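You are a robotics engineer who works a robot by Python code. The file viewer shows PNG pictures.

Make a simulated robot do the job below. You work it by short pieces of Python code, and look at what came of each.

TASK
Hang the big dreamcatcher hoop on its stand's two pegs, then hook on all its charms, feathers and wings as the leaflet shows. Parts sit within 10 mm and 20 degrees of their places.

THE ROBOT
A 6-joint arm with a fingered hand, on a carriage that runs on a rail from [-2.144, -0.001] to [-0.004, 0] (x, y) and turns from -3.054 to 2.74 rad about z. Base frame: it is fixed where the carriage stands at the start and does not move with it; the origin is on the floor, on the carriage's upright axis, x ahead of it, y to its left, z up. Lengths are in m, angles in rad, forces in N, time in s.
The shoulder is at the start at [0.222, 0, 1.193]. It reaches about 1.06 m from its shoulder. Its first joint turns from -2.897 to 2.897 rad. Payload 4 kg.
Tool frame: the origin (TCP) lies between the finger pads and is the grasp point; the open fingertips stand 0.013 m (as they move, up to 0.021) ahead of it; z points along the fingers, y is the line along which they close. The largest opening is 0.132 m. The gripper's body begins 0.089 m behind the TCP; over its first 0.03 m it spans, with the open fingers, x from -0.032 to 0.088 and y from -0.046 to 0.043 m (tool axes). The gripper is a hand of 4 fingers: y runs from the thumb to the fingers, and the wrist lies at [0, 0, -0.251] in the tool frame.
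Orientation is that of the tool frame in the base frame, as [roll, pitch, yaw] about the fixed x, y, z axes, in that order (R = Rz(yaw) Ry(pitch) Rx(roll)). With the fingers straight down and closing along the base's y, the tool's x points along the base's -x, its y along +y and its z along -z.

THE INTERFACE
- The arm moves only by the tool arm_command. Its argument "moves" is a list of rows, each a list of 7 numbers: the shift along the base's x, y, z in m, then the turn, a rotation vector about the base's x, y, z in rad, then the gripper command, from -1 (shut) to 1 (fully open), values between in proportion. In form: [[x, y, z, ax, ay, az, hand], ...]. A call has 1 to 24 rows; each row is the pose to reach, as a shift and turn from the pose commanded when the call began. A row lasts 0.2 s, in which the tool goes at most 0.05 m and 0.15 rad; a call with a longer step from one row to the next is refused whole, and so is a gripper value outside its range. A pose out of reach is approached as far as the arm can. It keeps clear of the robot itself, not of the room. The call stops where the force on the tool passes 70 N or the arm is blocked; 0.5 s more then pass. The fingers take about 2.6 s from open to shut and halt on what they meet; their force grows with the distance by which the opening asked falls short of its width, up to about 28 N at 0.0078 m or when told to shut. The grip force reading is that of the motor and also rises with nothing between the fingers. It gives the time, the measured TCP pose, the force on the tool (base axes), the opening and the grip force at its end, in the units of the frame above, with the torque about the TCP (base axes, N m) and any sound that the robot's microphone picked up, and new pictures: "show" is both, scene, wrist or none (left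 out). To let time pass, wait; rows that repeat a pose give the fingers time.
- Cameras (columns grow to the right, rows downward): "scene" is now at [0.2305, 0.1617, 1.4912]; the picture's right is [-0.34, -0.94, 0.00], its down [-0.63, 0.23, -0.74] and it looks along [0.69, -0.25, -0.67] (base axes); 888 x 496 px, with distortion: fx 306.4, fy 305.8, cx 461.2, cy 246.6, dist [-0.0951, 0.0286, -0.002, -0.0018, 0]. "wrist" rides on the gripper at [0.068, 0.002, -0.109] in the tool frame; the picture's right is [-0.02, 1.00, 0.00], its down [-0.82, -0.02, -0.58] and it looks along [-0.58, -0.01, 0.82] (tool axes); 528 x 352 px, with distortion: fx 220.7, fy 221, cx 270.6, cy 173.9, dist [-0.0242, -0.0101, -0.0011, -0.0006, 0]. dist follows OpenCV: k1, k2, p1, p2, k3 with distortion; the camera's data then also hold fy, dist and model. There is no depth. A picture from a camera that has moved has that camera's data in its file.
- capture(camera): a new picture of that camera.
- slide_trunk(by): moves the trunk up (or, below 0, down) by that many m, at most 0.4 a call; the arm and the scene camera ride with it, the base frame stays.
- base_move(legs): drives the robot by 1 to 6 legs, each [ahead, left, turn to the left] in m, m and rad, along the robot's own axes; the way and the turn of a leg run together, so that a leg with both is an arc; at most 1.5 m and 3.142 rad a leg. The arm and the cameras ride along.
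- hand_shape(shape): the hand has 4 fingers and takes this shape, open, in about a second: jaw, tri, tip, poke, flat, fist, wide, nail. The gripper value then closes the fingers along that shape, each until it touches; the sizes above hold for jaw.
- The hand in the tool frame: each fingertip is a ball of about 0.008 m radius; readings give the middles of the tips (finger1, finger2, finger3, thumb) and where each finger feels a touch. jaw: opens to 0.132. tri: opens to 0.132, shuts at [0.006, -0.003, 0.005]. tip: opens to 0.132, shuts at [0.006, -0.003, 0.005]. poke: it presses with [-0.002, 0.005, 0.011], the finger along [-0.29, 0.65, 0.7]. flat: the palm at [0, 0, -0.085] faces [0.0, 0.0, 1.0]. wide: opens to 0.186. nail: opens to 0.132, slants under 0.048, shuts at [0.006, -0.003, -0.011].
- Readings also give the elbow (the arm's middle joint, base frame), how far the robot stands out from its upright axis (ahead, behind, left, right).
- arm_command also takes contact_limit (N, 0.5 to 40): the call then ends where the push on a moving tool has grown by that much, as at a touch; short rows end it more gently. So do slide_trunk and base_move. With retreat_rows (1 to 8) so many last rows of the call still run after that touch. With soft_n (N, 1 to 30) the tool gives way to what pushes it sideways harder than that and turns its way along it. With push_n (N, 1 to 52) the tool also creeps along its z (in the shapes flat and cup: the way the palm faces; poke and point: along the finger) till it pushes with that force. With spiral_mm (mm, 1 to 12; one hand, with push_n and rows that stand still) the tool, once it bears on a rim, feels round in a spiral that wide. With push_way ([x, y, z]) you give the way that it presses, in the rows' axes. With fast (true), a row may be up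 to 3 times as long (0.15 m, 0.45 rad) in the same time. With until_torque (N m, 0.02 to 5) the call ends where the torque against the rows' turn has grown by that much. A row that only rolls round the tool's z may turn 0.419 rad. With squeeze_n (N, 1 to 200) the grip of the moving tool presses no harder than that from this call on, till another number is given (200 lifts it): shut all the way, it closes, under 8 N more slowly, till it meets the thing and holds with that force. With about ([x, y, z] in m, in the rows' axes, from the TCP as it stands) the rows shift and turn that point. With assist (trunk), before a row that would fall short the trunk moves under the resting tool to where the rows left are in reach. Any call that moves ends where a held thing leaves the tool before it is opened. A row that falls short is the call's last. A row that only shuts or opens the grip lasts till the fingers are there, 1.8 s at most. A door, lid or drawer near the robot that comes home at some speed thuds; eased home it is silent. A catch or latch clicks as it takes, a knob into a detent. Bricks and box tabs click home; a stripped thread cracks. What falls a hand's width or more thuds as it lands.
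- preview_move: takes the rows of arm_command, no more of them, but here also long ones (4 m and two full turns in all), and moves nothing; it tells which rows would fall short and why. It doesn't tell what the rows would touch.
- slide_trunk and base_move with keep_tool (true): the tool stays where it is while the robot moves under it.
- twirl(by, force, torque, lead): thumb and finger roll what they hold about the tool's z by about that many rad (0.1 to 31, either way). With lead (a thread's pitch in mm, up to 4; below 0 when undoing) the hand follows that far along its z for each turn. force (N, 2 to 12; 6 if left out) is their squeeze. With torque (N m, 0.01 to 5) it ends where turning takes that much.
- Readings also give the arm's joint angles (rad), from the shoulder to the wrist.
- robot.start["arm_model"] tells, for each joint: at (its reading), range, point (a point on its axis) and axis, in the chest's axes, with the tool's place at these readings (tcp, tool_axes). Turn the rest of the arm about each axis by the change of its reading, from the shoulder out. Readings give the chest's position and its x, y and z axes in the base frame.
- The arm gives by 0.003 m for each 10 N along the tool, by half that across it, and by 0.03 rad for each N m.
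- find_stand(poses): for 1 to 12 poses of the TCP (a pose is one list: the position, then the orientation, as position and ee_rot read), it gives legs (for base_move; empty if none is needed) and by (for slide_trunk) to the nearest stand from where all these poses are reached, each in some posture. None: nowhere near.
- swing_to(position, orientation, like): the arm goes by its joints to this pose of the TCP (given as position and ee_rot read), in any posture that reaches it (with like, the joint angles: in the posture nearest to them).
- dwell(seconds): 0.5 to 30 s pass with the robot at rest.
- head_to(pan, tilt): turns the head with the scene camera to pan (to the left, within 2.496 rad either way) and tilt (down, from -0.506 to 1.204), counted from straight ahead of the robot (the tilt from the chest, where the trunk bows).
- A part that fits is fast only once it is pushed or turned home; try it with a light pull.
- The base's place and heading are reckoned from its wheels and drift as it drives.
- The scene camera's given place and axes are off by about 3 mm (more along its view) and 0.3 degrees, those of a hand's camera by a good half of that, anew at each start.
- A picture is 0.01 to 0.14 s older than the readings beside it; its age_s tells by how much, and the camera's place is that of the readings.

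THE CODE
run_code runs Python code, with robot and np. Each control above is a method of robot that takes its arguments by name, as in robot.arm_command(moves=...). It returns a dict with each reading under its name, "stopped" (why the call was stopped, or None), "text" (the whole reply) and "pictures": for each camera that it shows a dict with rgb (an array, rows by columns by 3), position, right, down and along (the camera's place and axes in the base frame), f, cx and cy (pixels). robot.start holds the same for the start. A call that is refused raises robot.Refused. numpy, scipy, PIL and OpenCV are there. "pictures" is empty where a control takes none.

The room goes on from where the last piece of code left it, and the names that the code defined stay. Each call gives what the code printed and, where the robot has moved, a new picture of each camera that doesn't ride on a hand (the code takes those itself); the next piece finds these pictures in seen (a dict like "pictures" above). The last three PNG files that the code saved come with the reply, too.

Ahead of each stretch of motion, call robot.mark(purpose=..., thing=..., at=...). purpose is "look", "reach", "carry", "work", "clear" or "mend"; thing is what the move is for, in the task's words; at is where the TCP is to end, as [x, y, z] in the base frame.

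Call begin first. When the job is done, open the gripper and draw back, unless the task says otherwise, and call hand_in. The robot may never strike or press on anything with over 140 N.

Request:
begin()

```text
The code runs in /workdir/runs/start0.
t: 0.0
position: [0.2816, -0.4613, 1.234]
ee_rot: [-3.141, -0.005, 3.138]
contact_force: [0.0, 0.0, 1.4]
moment: [-0.03, 0.01, 0.03]
width: 0.1321
gripper_force: 0.0
shape: jaw
fingertips: [[0.0179, 0.0738, 0.0045], [-0.0176, 0.0735, 0.0049], [-0.0177, -0.0736, 0.0052], [0.0183, -0.0737, 0.0057]]
joint angles: [1.442, 0.159, 0.0, 1.84, -0.003, 1.143, -3.007]
elbow: [0.2371, -0.1076, 1.6053]
trunk travel left (down, up): [-0.508, 0.12]
robot x, y, heading: [-0.0011, -0.0012, -0.003]
stands out: [0.329, 2.373, 0.246, 0.545]
chest position: [0.2217, -0.0005, 1.1937]
chest axes: [[1.0, 0.0, 0.0], [0.0, 1.0, 0.0], [0.0, 0.0, 1.0]]
head pan, tilt: [-0.347, 0.74]
at 0 s; pictures: scene
```

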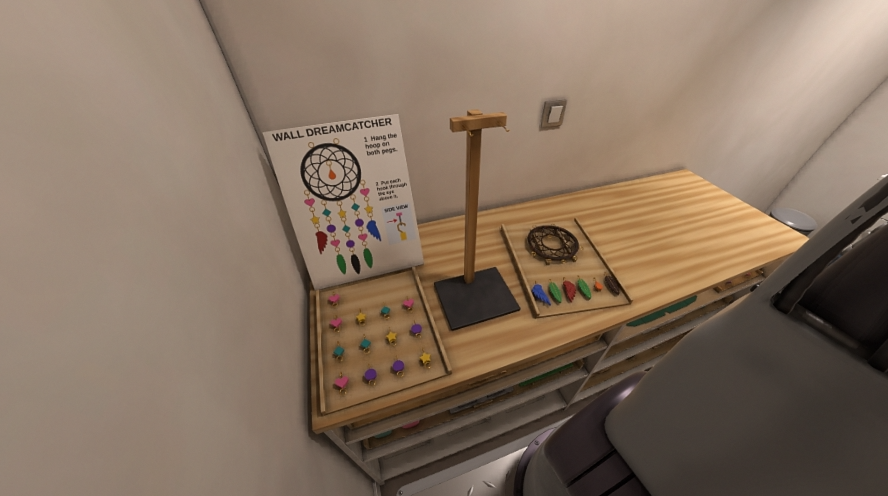

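```python
import cv2, json
from PIL import Image
print(robot.start.keys())
for k,v in robot.start.items():
    if k not in('pictures',): print(k, v)
p=robot.capture(camera='scene')
print(p.keys())
s=p['pictures']['scene']
print({k:v for k,v in s.items() if k!='rgb'})
def crop(img,x0,y0,x1,y1,sc,name):
    im=cv2.resize(img[y0:y1,x0:x1],None,fx=sc,fy=sc,interpolation=cv2.INTER_CUBIC)
    Image.fromarray(im).save(name)
crop(s['rgb'],255,105,435,295,6,'a.png')
crop(s['rgb'],300,255,470,425,6,'b.png')
crop(s['rgb'],430,90,650,340,5,'c.png')
```

```text
dict_keys(['stopped', 'text', 't', 'position', 'ee_rot', 'contact_force', 'moment', 'width', 'gripper_force', 'shape', 'fingertips', 'joint angles', 'elbow', 'trunk travel left (down, up)', 'robot x, y, heading', 'stands out', 'chest position', 'chest axes', 'head pan, tilt', 'pictures', 'arm_model'])
stopped None
text t: 0.0
position: [0.2816, -0.4613, 1.234]
ee_rot: [-3.141, -0.005, 3.138]
contact_force: [0.0, 0.0, 1.4]
moment: [-0.03, 0.01, 0.03]
width: 0.1321
gripper_force: 0.0
shape: jaw
fingertips: [[0.0179, 0.0738, 0.0045], [-0.0176, 0.0735, 0.0049], [-0.0177, -0.0736, 0.0052], [0.0183, -0.0737, 0.0057]]
joint angles: [1.442, 0.159, 0.0, 1.84, -0.003, 1.143, -3.007]
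elbow: [0.2371, -0.1076, 1.6053]
trunk travel left (down, up): [-0.508, 0.12]
robot x, y, heading: [-0.0011, -0.0012, -0.003]
stands out: [0.329, 2.373, 0.246, 0.545]
chest position: [0.2217, -0.0005, 1.1937]
chest axes: [[1.0, 0.0, 0.0], [0.0, 1.0, 0.0], [0.0, 0.0, 1.0]]
head pan, tilt: [-0.347, 0.74]
t 0.0
position [0.2816, -0.4613, 1.234]
ee_rot [-3.141, -0.005, 3.138]
contact_force [0.0, 0.0, 1.4]
moment [-0.03, 0.01, 0.03]
width 0.1321
gripper_force 0.0
shape jaw
fingertips [[0.0179, 0.0738, 0.0045], [-0.0176, 0.0735, 0.0049], [-0.0177, -0.0736, 0.0052], [0.0183, -0.0737, 0.0057]]
joint angles [1.442, 0.159, 0.0, 1.84, -0.003, 1.143, -3.007]
elbow [0.2371, -0.1076, 1.6053]
trunk travel left (down, up) [-0.508, 0.12]
robot x, y, heading [-0.0011, -0.0012, -0.003]
stands out [0.329, 2.373, 0.246, 0.545]
chest position [0.2217, -0.0005, 1.1937]
chest axes [[1.0, 0.0, 0.0], [0.0, 1.0, 0.0], [0.0, 0.0, 1.0]]
head pan, tilt [-0.347, 0.74]
arm_model {'at': [1.44164, 0.15917, 0.0, 1.83923, -0.00314, 1.14319, -3.00807], 'range': [[-2.86234, 2.86234], [-1.46608, 2.05949], [0.0, 0.0], [0.03491, 2.56563], [-2.86234, 2.86234], [-2.00713, 2.00713], [-3.00197, 3.00197]], 'point': [[0.0, 0.0, -0.1625], [0.0, 0.0, 0.0], [0.0026, -0.02, 0.1256], [0.0138, -0.1059, 0.4123], [0.03, -0.2309, 0.3988], [0.06, -0.4616, 0.2928], [0.0598, -0.4616, 0.2228]], 'axis': [[0.0, 0.0, -1.0], [0.9917, 0.1288, 0.0], [0.0, 0.0, 0.0], [0.9917, 0.1288, 0.0], [0.1172, -0.9024, -0.4147], [0.9915, 0.1302, -0.0029], [-0.0029, -0.0003, -1.0]], 'slides': [False, False, False, False, False, False, False], 'tcp': [0.0592, -0.4617, 0.0415], 'tool_axes': [[-1.0, 0.003, 0.0029], [0.003, 1.0, -0.0003], [-0.0029, -0.0003, -1.0]]}
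dict_keys(['stopped', 'text', 'taken', 'pictures'])
{'position': array([0.2305, 0.1617, 1.4912]), 'right': array([-0.3404, -0.9403,  0.    ]), 'down': array([-0.6337,  0.2294, -0.7388]), 'along': array([ 0.6947, -0.2515, -0.6739]), 'f': 306.4, 'cx': 461.2, 'cy': 246.6, 'fy': 305.8, 'dist': array([-0.0951,  0.0286, -0.002 , -0.0018,  0.    ]), 'model': 'radial', 'age_s': 0.043}
at 0 s; pictures: a.png, b.png, c.png
```

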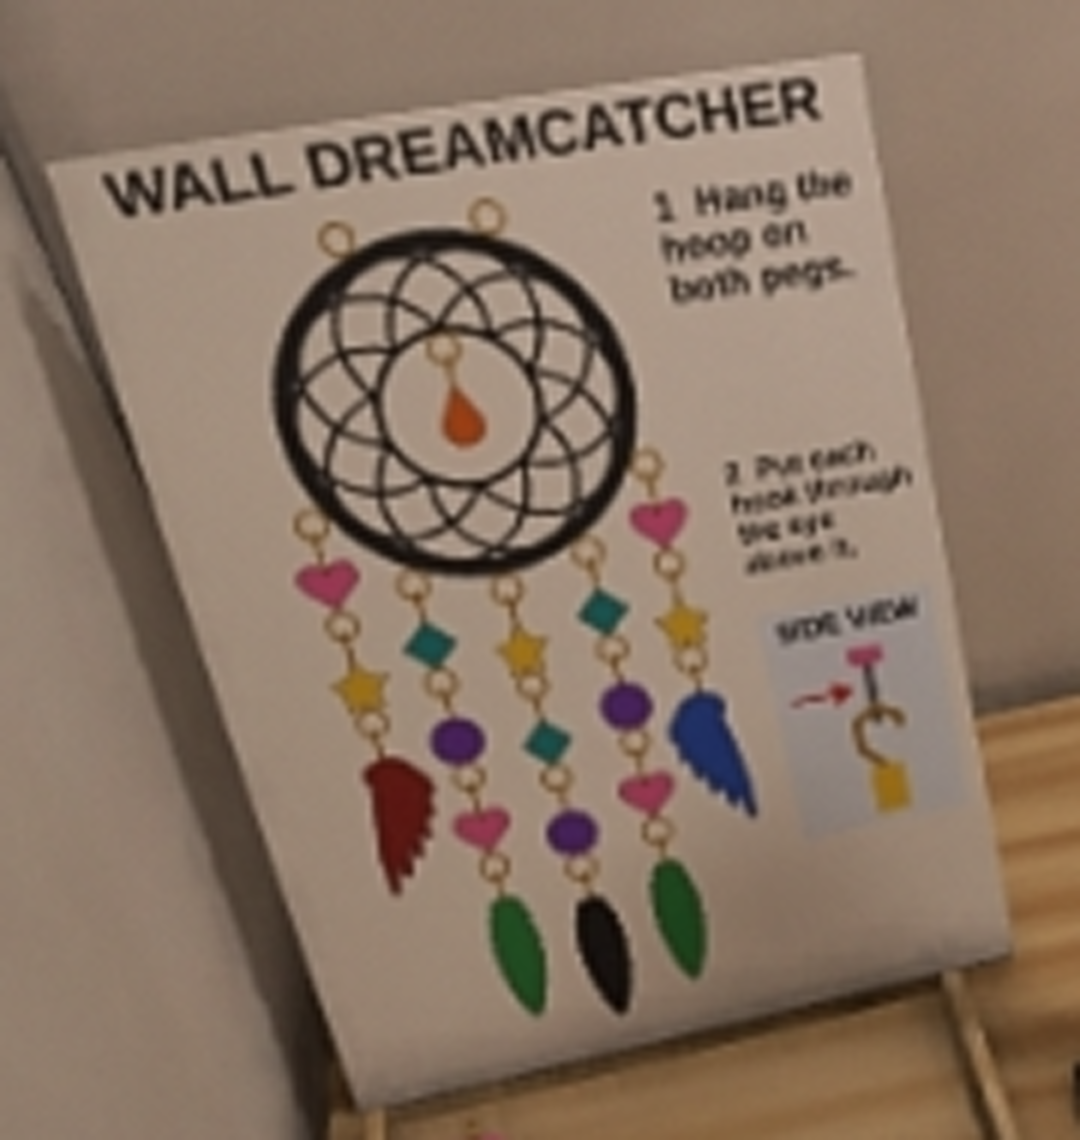

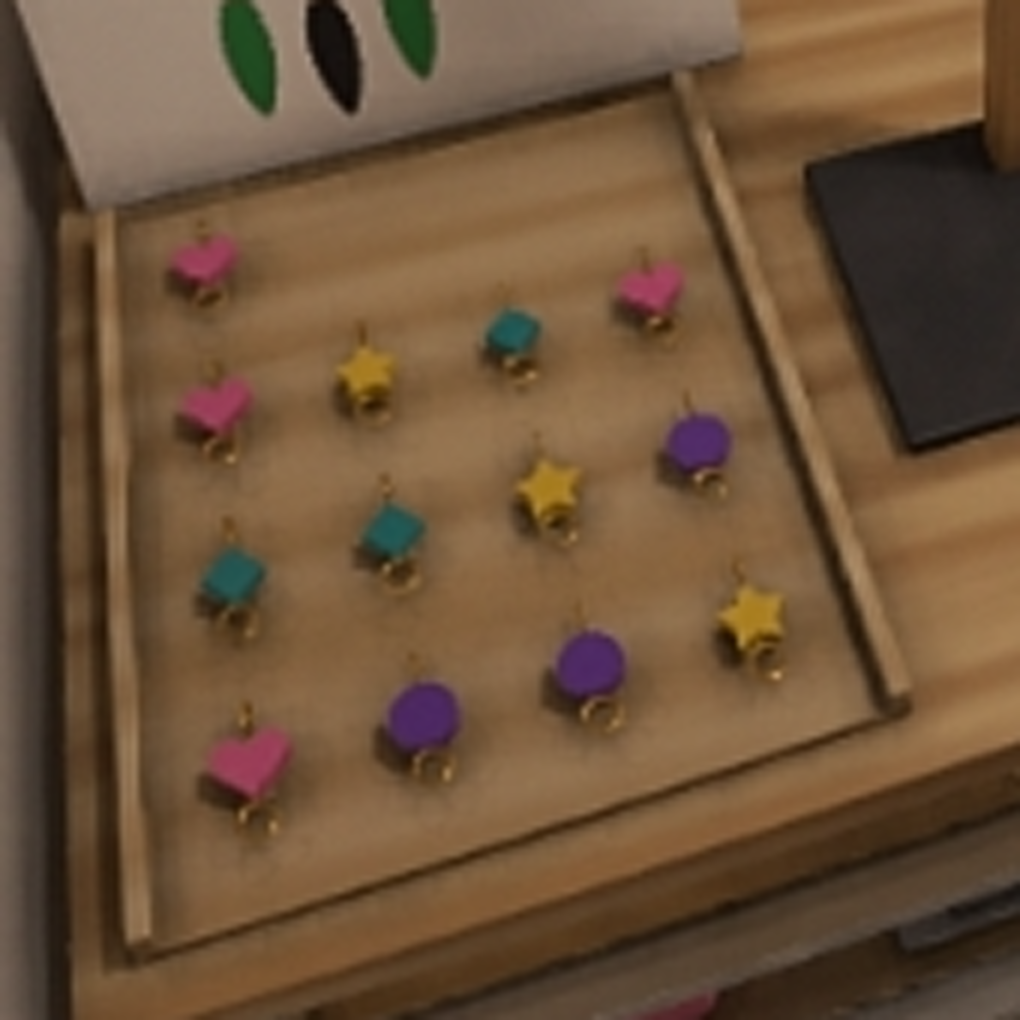

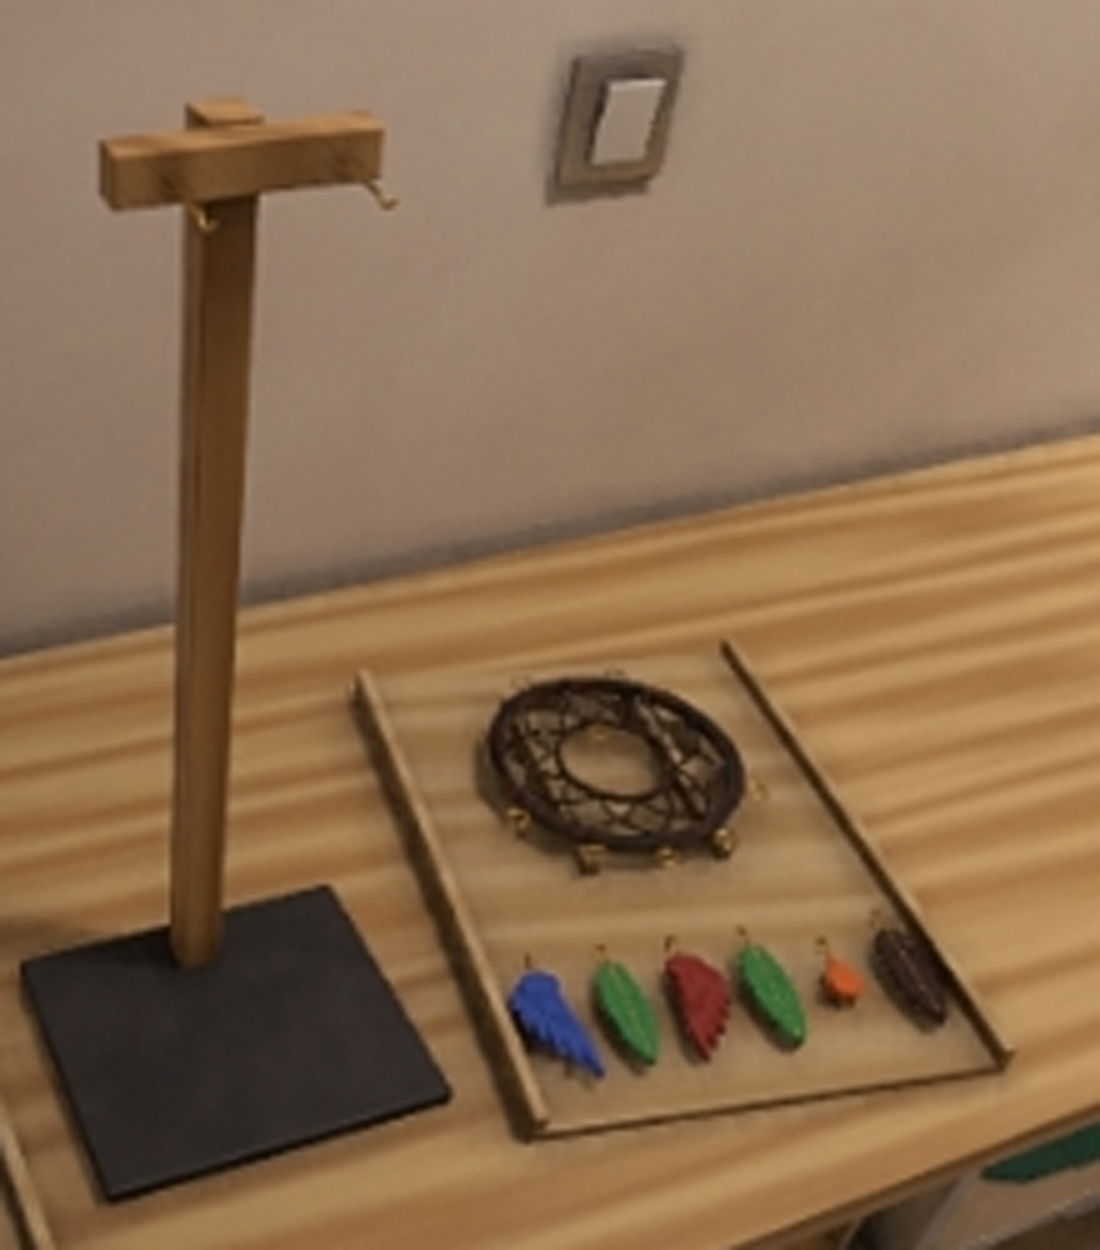

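```python
from scipy.spatial.transform import Rotation as Rot
from scipy.optimize import least_squares
np.set_printoptions(precision=4,suppress=True,linewidth=150)
def camR(c):
    R=np.array([c['right'],c['down'],c['along']],float)
    U,_,Vt=np.linalg.svd(R); return U@Vt
def camK(c): return np.array([[c['f'],0,c['cx']],[0,c['fy'],c['cy']],[0,0,1.]])
def ray(c,u,v):
    n=cv2.undistortPointsIter(np.array([[[u,v]]],float),camK(c),np.array(c['dist'],float),None,None,(3,50,1e-9))[0,0]
    d=camR(c).T@np.array([n[0],n[1],1.]); return np.array(c['position'],float),d/np.linalg.norm(d)
def proj(c,P):
    P=np.atleast_2d(np.array(P,float)); Q=(P-np.array(c['position']))@camR(c).T
    uv,_=cv2.projectPoints(Q,np.zeros(3),np.zeros(3),camK(c),np.array(c['dist'],float)); return uv[:,0,:]
def onplane(c,u,v,ax,val):
    o,d=ray(c,u,v); return o+d*(val-o[ax])/d[ax]
def tri(obs):
    A=np.zeros((3,3));b=np.zeros(3)
    for c,u,v in obs:
        o,d=ray(c,u,v); M=np.eye(3)-np.outer(d,d); A+=M;b+=M@o
    P=np.linalg.solve(A,b); return P,[ (proj(c,P)[0]-[u,v]).round(2) for c,u,v in obs]
def grab(cam,n=6):
    ps=[robot.capture(camera=cam)['pictures'][cam] for i in range(n)]
    c=dict(ps[-1]); c['rgb']=np.mean([p['rgb'].astype(np.float32) for p in ps],0).round().astype(np.uint8); return c
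S0=grab('scene',10); W0=grab('wrist',4)
print({k:v for k,v in W0.items() if k!='rgb'})
crop(W0['rgb'],0,0,528,352,2,'a.png')
crop(S0['rgb'],510,210,630,320,9,'b.png')
crop(S0['rgb'],370,190,425,250,14,'c.png')
for z in (0.7,0.75,0.8,0.85,0.9):
    print(z,[onplane(S0,u,v,2,z).round(3) for u,v in [(452,329),(520,309),(495,267),(434,283),(312,432),(689,170)]])
```

```text
{'position': array([ 0.2127, -0.4592,  1.3446]), 'right': array([0.0282, 0.9996, 0.0014]), 'down': array([ 0.8173, -0.0239,  0.5757]), 'along': array([ 0.5755, -0.0151, -0.8177]), 'f': 220.7, 'cx': 270.6, 'cy': 173.9, 'fy': 221.0, 'dist': array([-0.0242, -0.0101, -0.0011, -0.0006,  0.    ]), 'model': 'radial', 'age_s': 0.05}
0.7 [array([0.712, 0.016, 0.7  ]), array([ 0.708, -0.208,  0.7  ]), array([ 0.903, -0.21 ,  0.7  ]), array([0.905, 0.016, 0.7  ]), array([0.55 , 0.422, 0.7  ]), array([ 1.21 , -1.574,  0.7  ])]
0.75 [array([0.682, 0.025, 0.75 ]), array([ 0.677, -0.185,  0.75 ]), array([ 0.86 , -0.187,  0.75 ]), array([0.862, 0.025, 0.75 ]), array([0.53 , 0.405, 0.75 ]), array([ 1.148, -1.465,  0.75 ])]
0.8 [array([0.651, 0.035, 0.8  ]), array([ 0.647, -0.162,  0.8  ]), array([ 0.818, -0.163,  0.8  ]), array([0.819, 0.034, 0.8  ]), array([0.509, 0.389, 0.8  ]), array([ 1.086, -1.355,  0.8  ])]
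0.85 [array([0.621, 0.044, 0.85 ]), array([ 0.617, -0.138,  0.85 ]), array([ 0.775, -0.14 ,  0.85 ]), array([0.777, 0.043, 0.85 ]), array([0.489, 0.372, 0.85 ]), array([ 1.024, -1.245,  0.85 ])]
0.9 [array([0.591, 0.053, 0.9  ]), array([ 0.587, -0.115,  0.9  ]), array([ 0.733, -0.116,  0.9  ]), array([0.734, 0.053, 0.9  ]), array([0.469, 0.356, 0.9  ]), array([ 0.963, -1.135,  0.9  ])]
at 0 s; pictures: a.png, b.png, c.png
```

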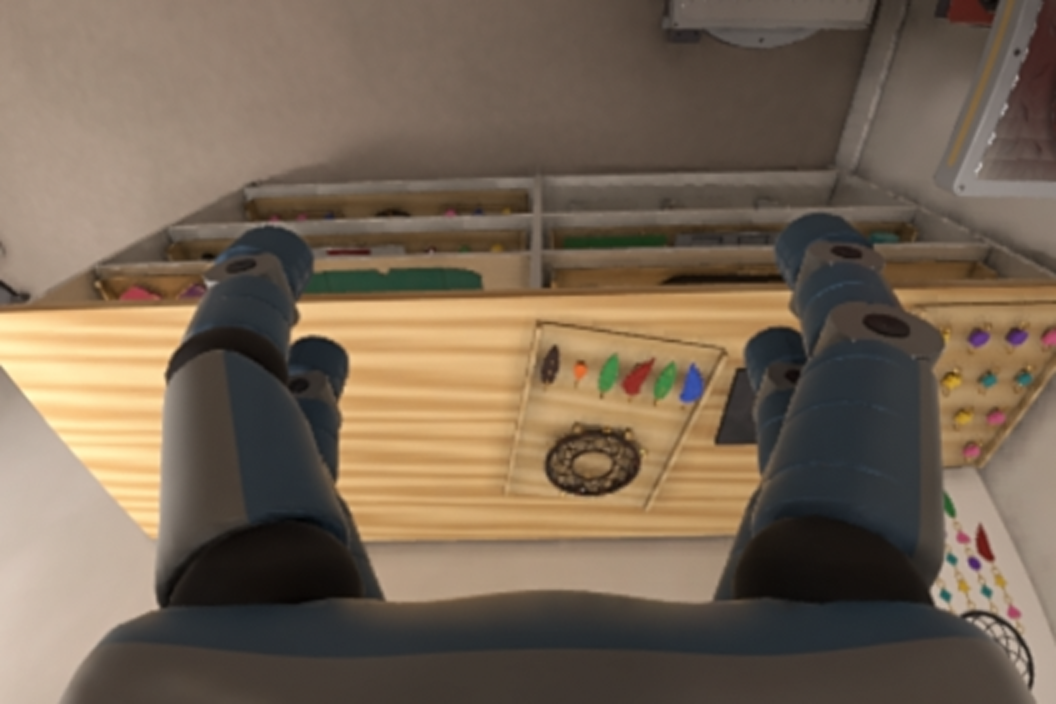

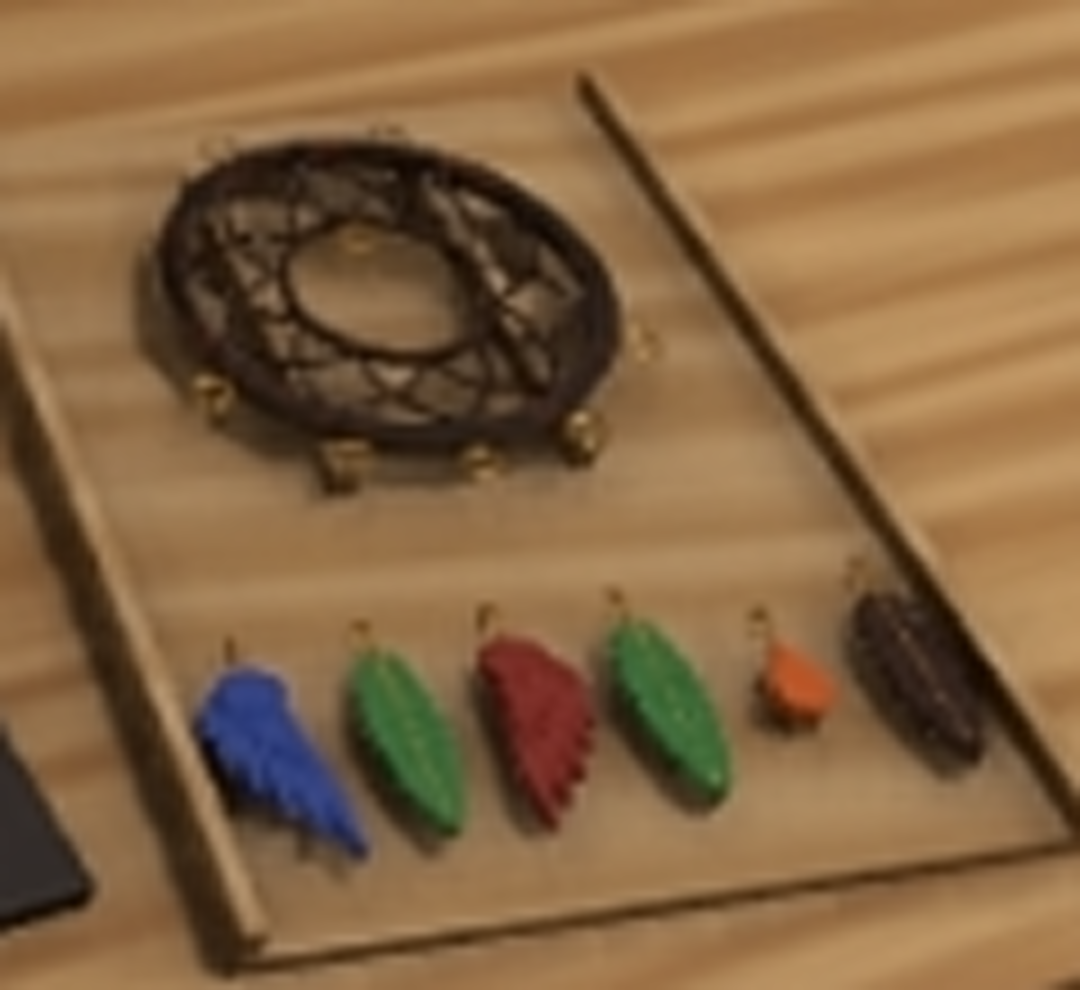

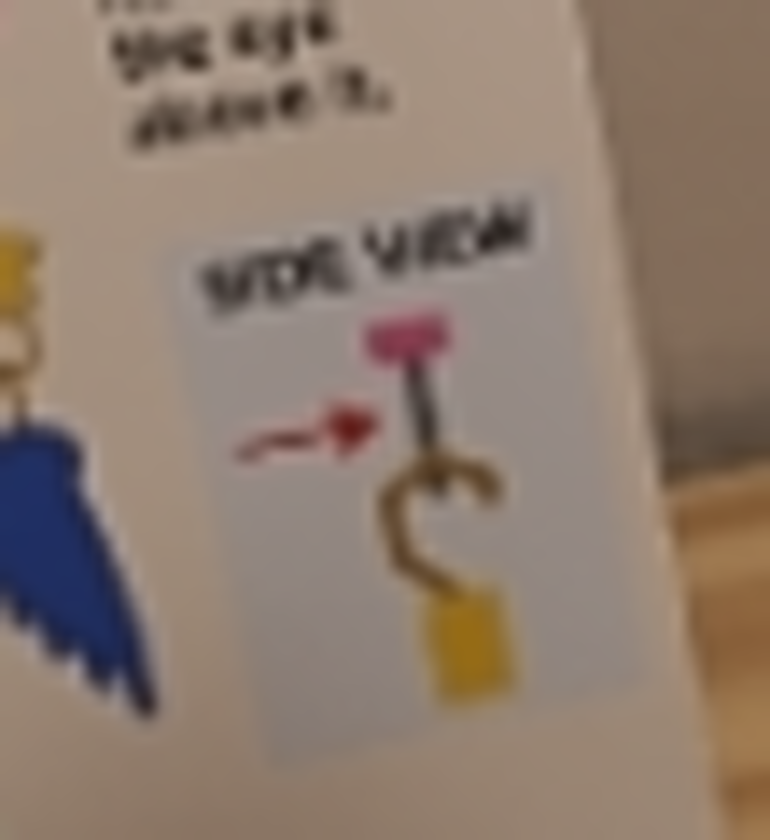

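```python
def zoom(img,x0,y0,x1,y1,sc,name=None,step=10,pts=None,gain=1.0,gamma=1.0):
    x0=int(max(0,x0));y0=int(max(0,y0));x1=int(min(img.shape[1],x1));y1=int(min(img.shape[0],y1))
    sub=img[y0:y1,x0:x1].astype(np.float32)
    sub=(np.clip(sub*gain/255,0,1)**gamma*255).astype(np.uint8)
    im=cv2.resize(sub,None,fx=sc,fy=sc,interpolation=cv2.INTER_CUBIC).copy()
    f=lambda u,o:int(round((u-o+0.5)*sc-0.5))
    for u in range((x0//step+1)*step,x1,step):
        cv2.line(im,(f(u,x0),0),(f(u,x0),8),(255,255,255),1); cv2.putText(im,str(u),(f(u,x0)-12,20),0,0.38,(255,255,255),1)
    for v in range((y0//step+1)*step,y1,step):
        cv2.line(im,(0,f(v,y0)),(8,f(v,y0)),(255,255,255),1); cv2.putText(im,str(v),(10,f(v,y0)+4),0,0.38,(255,255,255),1)
    if pts is not None:
        for q in pts:
            col=tuple(q[2]) if len(q)>2 else (0,255,0)
            if abs(q[0])<5000 and abs(q[1])<5000: cv2.circle(im,(f(q[0],x0),f(q[1],y0)),1,col,-1)
    if name: Image.fromarray(im).save(name)
    return im
def unz(X,Y,x0,y0,sc): return (x0+(X+0.5)/sc-0.5, y0+(Y+0.5)/sc-0.5)
zoom(W0['rgb'],245,150,385,265,8,'a.png')
zoom(S0['rgb'],490,205,640,325,8,'b.png')
```

```text
at 0 s; pictures: a.png, b.png
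```

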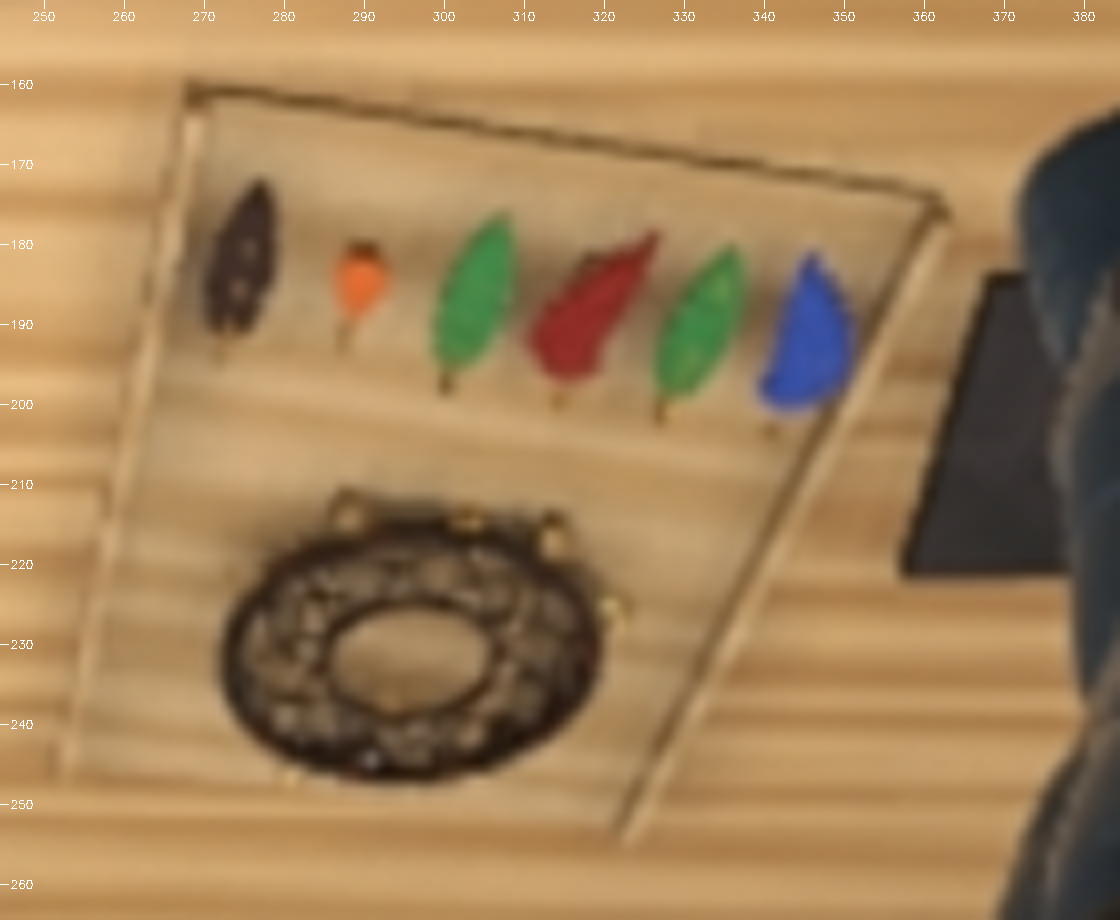

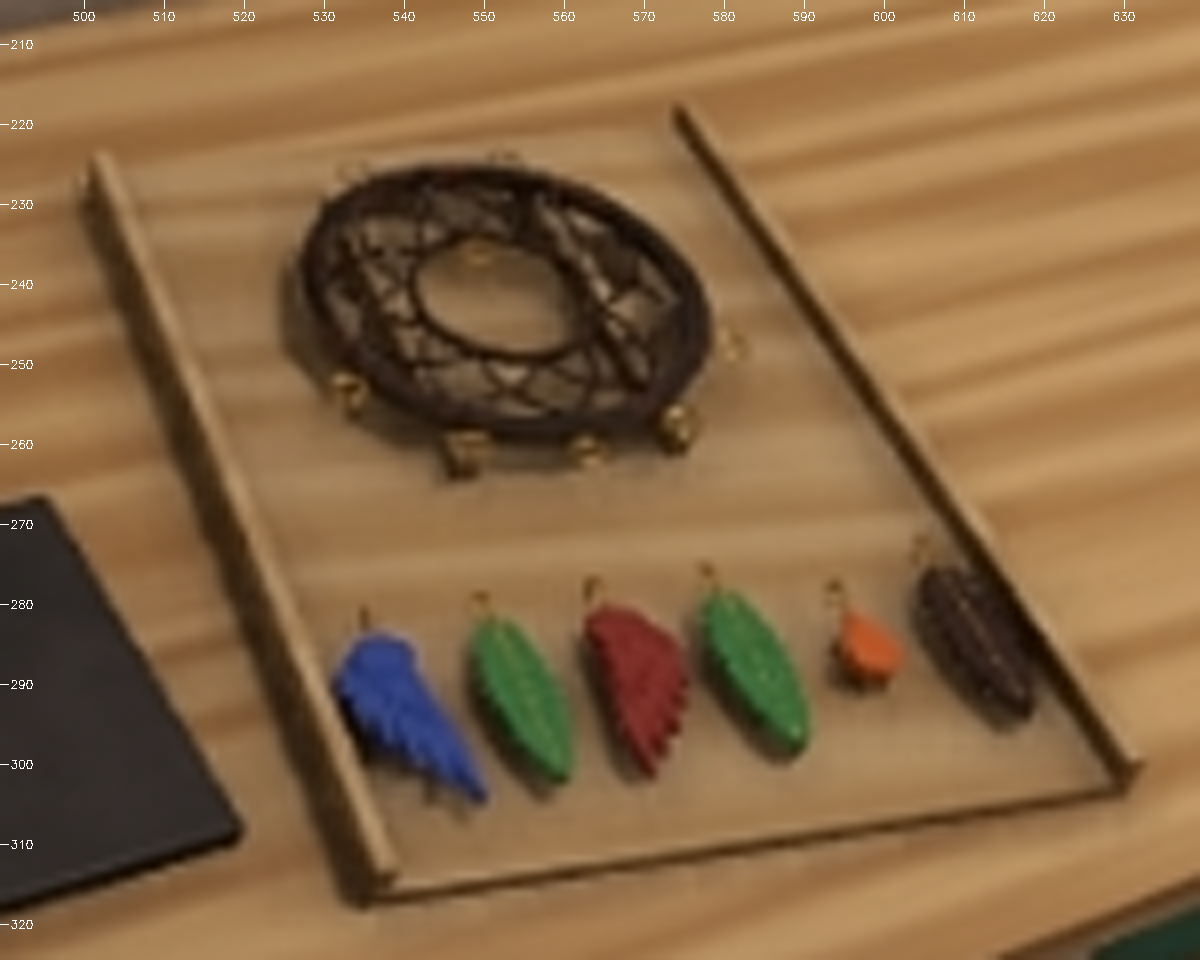

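```python
pairs={'drop':((362,280),(868,648)),'bluetip':((812,252),(485,800)),'redtip':((660,230),(650,775)),'g1tip':((733,246),(563,778)),'g2tip':((503,213),(798,750)),
'hoopc':((410,660),(497,297)),'eye3':((468,518),(588,452)),'eye1':((612,607),(348,390)),'eye2':((555,540),(472,445)),'eye4':((349,515),(678,420)),
'basecorner':((988,276),(241,822)),'basecorner2':((902,572),(47,497)),'railfarL':((625,843),(102,155))}
for k,(a,b) in pairs.items():
    print(k,*tri([(W0,*unz(*a,245,150,8)),(S0,*unz(*b,490,205,8))]))
zoom(S0['rgb'],440,100,520,150,14,'a.png')
zoom(S0['rgb'],425,255,530,340,10,'b.png')
```

```text
drop [ 0.631  -0.4116  0.8119] [array([-0.06,  0.48]), array([0.09, 0.5 ])]
bluetip [ 0.6224 -0.2408  0.812 ] [array([-0.05,  0.41]), array([0.08, 0.45])]
redtip [ 0.6101 -0.3003  0.8129] [array([-0.07,  0.54]), array([0.12, 0.58])]
g1tip [ 0.62   -0.2713  0.8117] [array([-0.09,  0.71]), array([0.15, 0.78])]
g2tip [ 0.6025 -0.3593  0.8096] [array([-0.06,  0.45]), array([0.1 , 0.47])]
hoopc [ 0.8462 -0.3851  0.8147] [array([-0.02,  0.17]), array([0.01, 0.18])]
eye3 [ 0.7501 -0.365   0.8203] [array([-0.01,  0.04]), array([0.  , 0.04])]
eye1 [ 0.8171 -0.2968  0.8136] [array([-0.07,  0.55]), array([0.04, 0.6 ])]
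eye2 [ 0.7714 -0.3263  0.8156] [array([-0.06,  0.46]), array([0.04, 0.49])]
eye4 [ 0.7564 -0.4144  0.8131] [array([-0.08,  0.52]), array([0.05, 0.55])]
basecorner [ 0.6497 -0.1628  0.7983] [array([-0.14,  1.08]), array([0.21, 1.24])]
basecorner2 [ 0.8154 -0.164   0.7998] [array([-0.07,  0.72]), array([0.07, 0.82])]
railfarL [ 0.9927 -0.2711  0.812 ] [array([-0.03,  0.24]), array([0.  , 0.26])]
at 0 s; pictures: a.png, b.png
```

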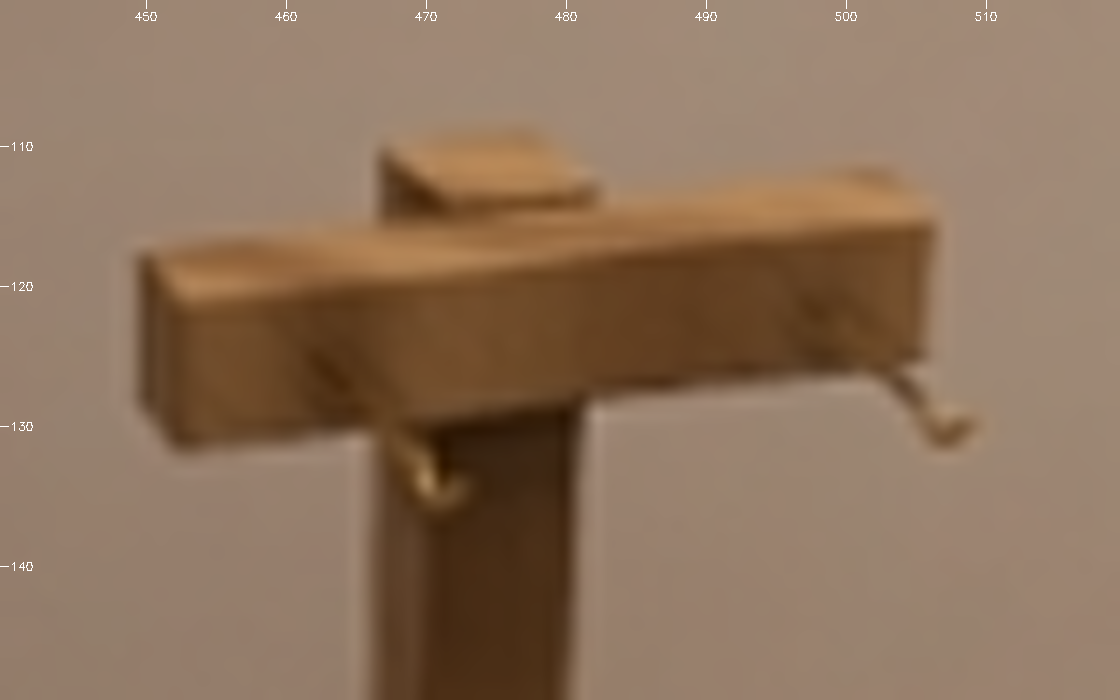

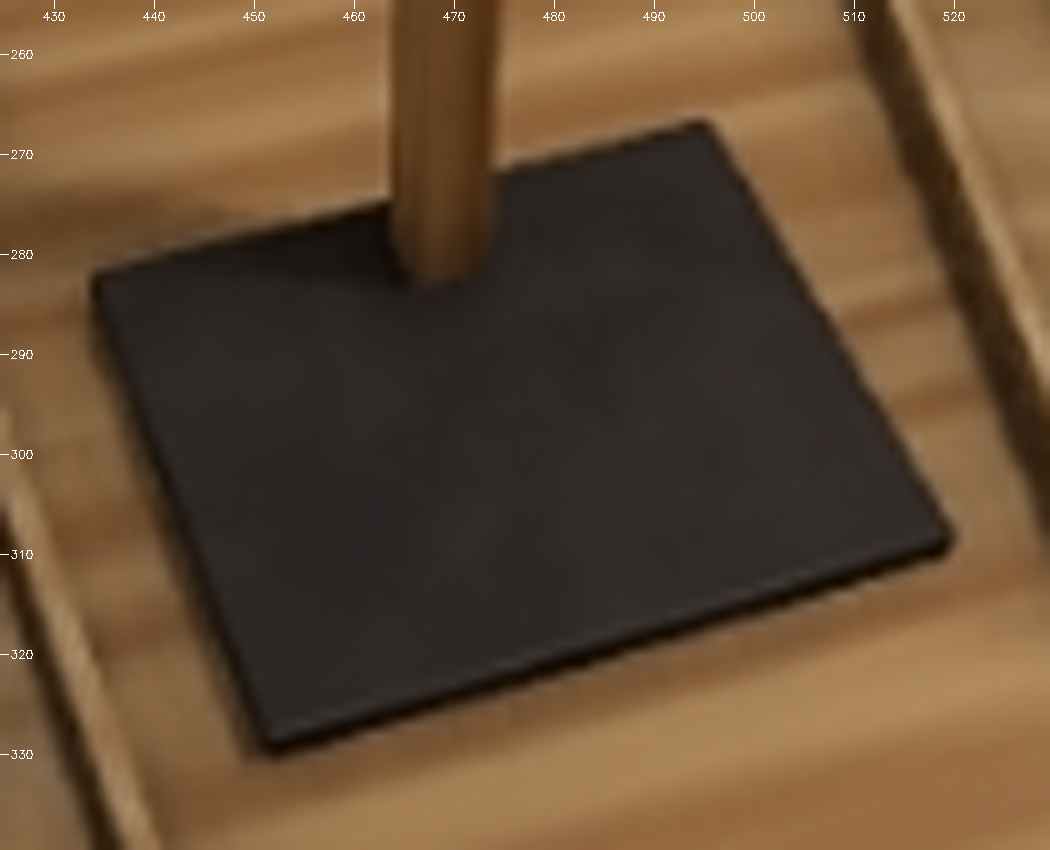

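```python
def rect(c,o,ex,ey,w,h,res=0.0005,name=None,grid=0.02,gain=1.0):
    # picture of plane: o top-left, ex to right, ey down
    o=np.array(o,float);ex=np.array(ex,float);ey=np.array(ey,float)
    nx,ny=int(w/res),int(h/res)
    X,Y=np.meshgrid(np.arange(nx)*res,np.arange(ny)*res)
    P=o+X[...,None]*ex+Y[...,None]*ey
    Q=(P.reshape(-1,3)-c['position'])@camR(c).T
    x=Q[:,0]/Q[:,2];y=Q[:,1]/Q[:,2];r2=x*x+y*y;k1,k2,p1,p2,k3=c['dist']
    k=1+k1*r2+k2*r2*r2
    xd=x*k+2*p1*x*y+p2*(r2+2*x*x); yd=y*k+p1*(r2+2*y*y)+2*p2*x*y
    u=(c['f']*xd+c['cx']).reshape(ny,nx).astype(np.float32); v=(c['fy']*yd+c['cy']).reshape(ny,nx).astype(np.float32)
    bad=((r2>4)|(Q[:,2]<=0)).reshape(ny,nx); u[bad]=-100
    im=cv2.remap(c['rgb'],u,v,cv2.INTER_CUBIC)
    im=np.clip(im*gain,0,255).astype(np.uint8)
    if name:
        im2=im.copy()
        ax=int(np.argmax(np.abs(ex))); ay=int(np.argmax(np.abs(ey)))
        if grid:
            for a,e,L,hor in((ax,ex,w,True),(ay,ey,h,False)):
                lo,hi=sorted([o[a],o[a]+e[a]*L])
                for g in np.arange(np.ceil(lo/grid)*grid,hi,grid):
                    k=int(round((g-o[a])/e[a]/res))
                    if hor: cv2.line(im2,(k,0),(k,8),(255,255,255),1);cv2.putText(im2,'%.3f'%g,(k-18,20),0,0.35,(255,255,255),1)
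                    else: cv2.line(im2,(0,k),(8,k),(255,255,255),1);cv2.putText(im2,'%.3f'%g,(10,k+4),0,0.35,(255,255,255),1)
        Image.fromarray(im2).save(name)
    return im
rect(S0,[1.02,0.42,0.812],[0,-1,0],[-1,0,0],0.98,0.55,0.0007,'a.png',0.05,1.3)
pb=onplane(S0,468,283.5,2,0.80);print('post foot front',pb)
for nm,(u,v) in {'barTL':(453,121),'barTR':(506.5,115.5),'barBL':(452.5,131.7),'barBR':(505.5,125.5),'pegL0':(463,125),'pegR0':(498.5,121.5)}.items():
    print(nm,onplane(S0,u,v,0,pb[0]-0.016))
for nm,(u,v) in {'postTfl':(471.5,114.3),'postTfr':(482.5,113.3)}.items():
    print(nm,onplane(S0,u,v,0,pb[0]))
```

```text
post foot front [ 0.7833 -0.0599  0.8   ]
barTL [ 0.7673 -0.0168  1.2879]
barTR [ 0.7673 -0.1263  1.2858]
barBL [ 0.7673 -0.0154  1.2678]
barBR [ 0.7673 -0.1261  1.2661]
pegL0 [ 0.7673 -0.0364  1.2779]
pegR0 [ 0.7673 -0.11    1.2759]
postTfl [ 0.7833 -0.0595  1.2902]
postTfr [ 0.7833 -0.0824  1.2896]
at 0 s; pictures: a.png
```

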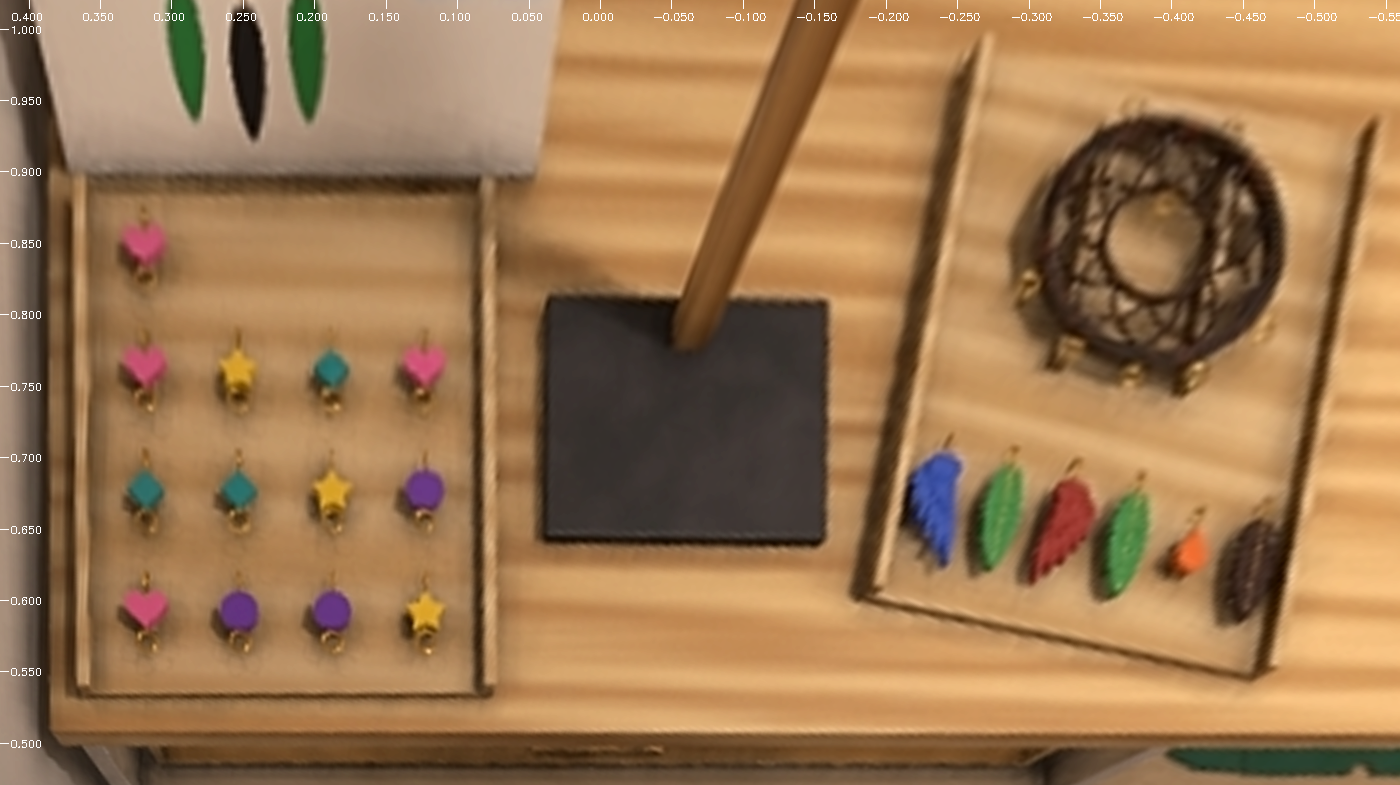

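```python
AM=robot.start['arm_model']
JI=[0,1,3,4,5,6]
def fk(q,chest):
    R=np.eye(3);t=np.zeros(3);pts={}
    for i in range(7):
        a=np.array(AM['axis'][i]);p=np.array(AM['point'][i])
        pts[i]=R@p+t+chest
        if np.linalg.norm(a)<.5: continue
        Ri=Rot.from_rotvec(a/np.linalg.norm(a)*(q[i]-AM['at'][i])).as_matrix()
        t=R@(p-Ri@p)+t; R=R@Ri
    T=np.array(AM['tool_axes']).T;U,_,Vt=np.linalg.svd(T);T=U@Vt
    return R@np.array(AM['tcp'])+t+chest,R@T,pts
def ik(p,R,chest,q0):
    q0=np.array(q0,float)
    def f(x):
        q=q0.copy();q[JI]=x;pp,RR,_=fk(q,chest)
        return np.r_[pp-p,0.2*Rot.from_matrix(RR@R.T).as_rotvec(),1e-5*(x-q0[JI])]
    lo=np.array(AM['range'])[JI,0];hi=np.array(AM['range'])[JI,1]
    s=least_squares(f,np.clip(q0[JI],lo+1e-3,hi-1e-3),bounds=(lo,hi))
    q=q0.copy();q[JI]=s.x;return q,np.linalg.norm(s.fun[:6])
def Rz(a): return Rot.from_rotvec([0,0,a]).as_matrix()
def Ry(a): return Rot.from_rotvec([0,a,0]).as_matrix()
def Rx(a): return Rot.from_rotvec([a,0,0]).as_matrix()
RB=np.diag([1.,-1,-1])
def Rtool(yaw=0,tilt=0): return Rz(yaw)@Ry(-tilt)@RB   # tilt: 0 down, pi/2 pointing ahead
def eul(R): return Rot.from_matrix(R).as_euler('xyz')
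def Rof(r): return Rot.from_euler('xyz',r['ee_rot']).as_matrix()
ch=np.array(robot.start['chest position'])
for bx in (0,-0.12,-0.15,-0.18):
  c=ch+[bx,0,0]; print('base',bx)
  for nm,p,R in [('hoop',[0.846,-0.385,0.815],Rtool(-0.2,0)),('hoopup',[0.82,-0.385,0.98],Rtool(-0.2,0)),('farheart',[0.85,0.32,0.812],Rtool(0,0.4)),('r3',[0.765,0.32,0.812],Rtool(0,0)),('r3up',[0.765,0.32,0.90],Rtool(0,0)),('blk',[0.63,-0.46,0.812],Rtool(-0.2,0)),
               ('hang hoop',[0.73,-0.07,1.2],Rtool(0,np.pi/2)),('hang so',[0.66,-0.07,1.2],Rtool(0,np.pi/2)),('hang c1',[0.68,0.01,1.12],Rtool(0,np.pi/2)),('hang low',[0.68,-0.07,0.92],Rtool(0,np.pi/2))]:
    q,e=ik(np.array(p),R,c,[0,0.5,0,1.8,0,0.8 if R[2,2]<-.5 else -1,1.57]); print('  ',nm,q.round(2),round(e,4))
print(onplane(S0,312,432,2,0.79), [onplane(S0,u,v,1,0.41) for u,v in[(198,0),(240,100),(285,230)]])
zoom(S0['rgb'],250,330,470,496,5,'a.png',20,gamma=0.6)
```

```text
base 0
   hoop [0.55 1.28 0.   0.98 0.   0.88 1.22] 0.0
   hoopup [0.57 0.97 0.   1.17 0.   1.   1.2 ] 0.0
   farheart [-0.54  1.1   0.    1.51 -0.86  0.27  2.92] 0.0
   r3 [-0.53  1.08  0.    1.49 -0.    0.57  2.1 ] 0.0
   r3up [-0.53  0.92  0.    1.54  0.    0.68  2.1 ] 0.0
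   blk [ 0.84  1.06  0.    1.55 -0.    0.53  0.93] 0.0
   hang hoop [ 0.34  0.41  0.    2.57 -0.43 -1.41  1.64] 0.0379
   hang so [ 0.63  0.39  0.    2.57 -0.95 -1.43  1.73] 0.0865
   hang c1 [-0.21  0.89  0.    2.57  0.39 -2.01  1.7 ] 0.0761
   hang low [ 0.42  1.28  0.    2.47 -0.55 -2.01  1.27] 0.0263
base -0.12
   hoop [0.48 1.63 0.   0.2  0.   1.2  1.29] 0.0274
   hoopup [0.49 1.43 0.   0.2  0.   1.48 1.28] 0.0072
   farheart [-0.46  1.31  0.    1.   -0.37  0.5   2.32] 0.0
   r3 [-0.45  1.3   0.    0.95  0.    0.89  2.02] 0.0
   r3up [-0.45  1.15  0.    1.02  0.    0.97  2.02] 0.0
   blk [0.72 1.21 0.   1.17 0.   0.77 1.05] 0.0
   hang hoop [ 0.18  0.49  0.    2.35 -0.19 -1.28  1.63] 0.0
   hang so [ 0.22  0.42  0.    2.55 -0.23 -1.4   1.61] 0.0
   hang c1 [-0.03  0.68  0.    2.49  0.03 -1.6   1.57] 0.0
   hang low [ 0.21  1.25  0.    2.21 -0.22 -1.88  1.5 ] 0.0
base -0.15
   hoop [0.46 1.63 0.   0.2  0.   1.14 1.31] 0.0443
   hoopup [0.47 1.43 0.   0.2  0.   1.42 1.3 ] 0.0237
   farheart [-0.44  1.39  0.    0.81 -0.3   0.6   2.23] 0.0
   r3 [-0.43  1.39  0.    0.74  0.    1.01  2.  ] 0.0
   r3up [-0.43  1.24  0.    0.83  0.    1.08  2.  ] 0.0
   blk [0.69 1.26 0.   1.04 0.   0.84 1.08] 0.0
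   hang hoop [ 0.17  0.53  0.    2.27 -0.18 -1.23  1.63] 0.0
   hang so [ 0.2   0.45  0.    2.46 -0.21 -1.35  1.62] 0.0
   hang c1 [-0.03  0.69  0.    2.41  0.03 -1.53  1.57] 0.0
   hang low [ 0.19  1.24  0.    2.14 -0.2  -1.81  1.52] 0.0
base -0.18
   hoop [0.45 1.64 0.   0.2  0.   1.07 1.32] 0.0615
   hoopup [0.46 1.43 0.   0.2  0.   1.35 1.31] 0.0405
   farheart [-0.42  1.52  0.    0.52 -0.24  0.75  2.14] 0.0
   r3 [-0.42  1.57  0.    0.35  0.    1.22  1.99] 0.0
   r3up [-0.42  1.37  0.    0.54  0.    1.23  1.99] 0.0
   blk [0.66 1.33 0.   0.88 0.   0.93 1.11] 0.0
   hang hoop [ 0.16  0.56  0.    2.18 -0.17 -1.18  1.64] 0.0
   hang so [ 0.19  0.48  0.    2.38 -0.19 -1.3   1.62] 0.0
   hang c1 [-0.03  0.71  0.    2.32  0.03 -1.46  1.57] 0.0
   hang low [ 0.18  1.23  0.    2.07 -0.18 -1.73  1.54] 0.0
[0.5135 0.3922 0.79  ] [array([1.1566, 0.41  , 1.4708]), array([1.1366, 0.41  , 1.2775]), array([1.0237, 0.41  , 0.9515])]
at 0 s; pictures: a.png
```

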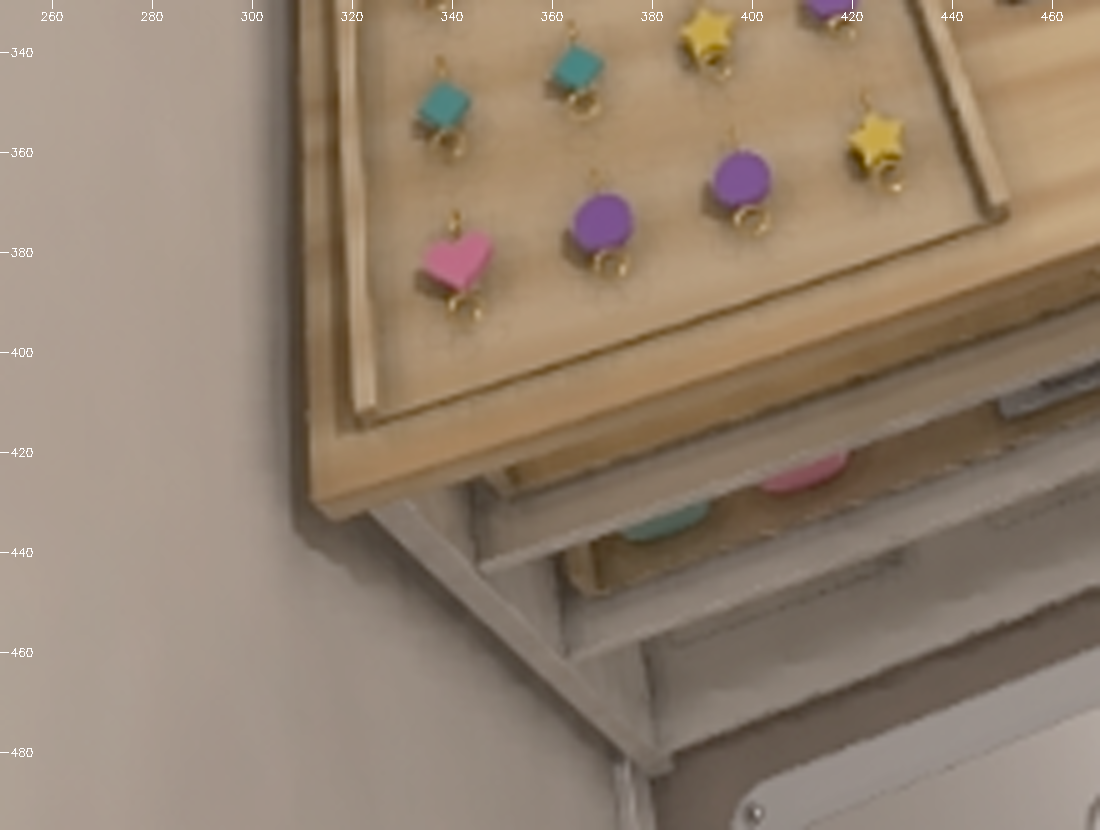

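```python
LOG=[]
def st(r,short=True):
    global last
    last=r
    print('t',r['t'],'stop',r['stopped'],'p',r['position'],'rot',r['ee_rot'],'F',r['contact_force'],'w',r['width'],'gf',r['gripper_force'],'q',np.round(r['joint angles'],2),'ch',r['chest position'])
    for k in r:
        if k not in robot.start and k not in('taken',): print('   ',k,r[k])
    return r
pl=np.array([0.855,-0.388,0.93]);Rl=Rtool(-0.2,0.25)
q,e=ik(pl,Rl,ch,[0.5,1,0,1.2,0,0.8,1.2]);print(q,e)
robot.mark(purpose='reach',thing='big dreamcatcher hoop',at=pl.tolist())
r=st(robot.swing_to(position=pl.tolist(),orientation=eul(Rl).tolist(),like=q.tolist()))
print(r['text'])
W1=grab('wrist',6)
zoom(W1['rgb'],0,0,528,352,2.5,'a.png',50)
```

```text
[0.5804 0.9898 0.     1.3062 0.159  0.6187 1.0714] 3.703660222793957e-10
t 5.5 stop None p [0.8565, -0.3879, 0.9297] rot [3.14, -0.245, -0.201] F [0.0, 0.2, 0.9] w 0.1321 gf 0.0 q [0.58 0.99 0.   1.3  0.15 0.62 1.08] ch [0.2217, -0.0005, 1.1937]
t: 5.5
position: [0.8565, -0.3879, 0.9297]
ee_rot: [3.14, -0.245, -0.201]
contact_force: [0.0, 0.2, 0.9]
moment: [-0.01, -0.02, -0.01]
width: 0.1321
gripper_force: 0.0
shape: jaw
fingertips: [[0.0179, 0.0738, 0.0045], [-0.0176, 0.0735, 0.0049], [-0.0177, -0.0736, 0.0052], [0.0183, -0.0737, 0.0057]]
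joint angles: [0.579, 0.991, 0.0, 1.3, 0.152, 0.625, 1.08]
elbow: [0.5374, -0.2053, 1.3927]
trunk travel left (down, up): [-0.508, 0.12]
robot x, y, heading: [-0.0011, -0.0012, -0.003]
stands out: [0.918, 2.373, 0.246, 0.475]
chest position: [0.2217, -0.0005, 1.1937]
chest axes: [[1.0, 0.0, 0.0], [0.0, 1.0, 0.0], [0.0, 0.0, 1.0]]
head pan, tilt: [-0.347, 0.74]
at 6 s; pictures: scene, a.png
```

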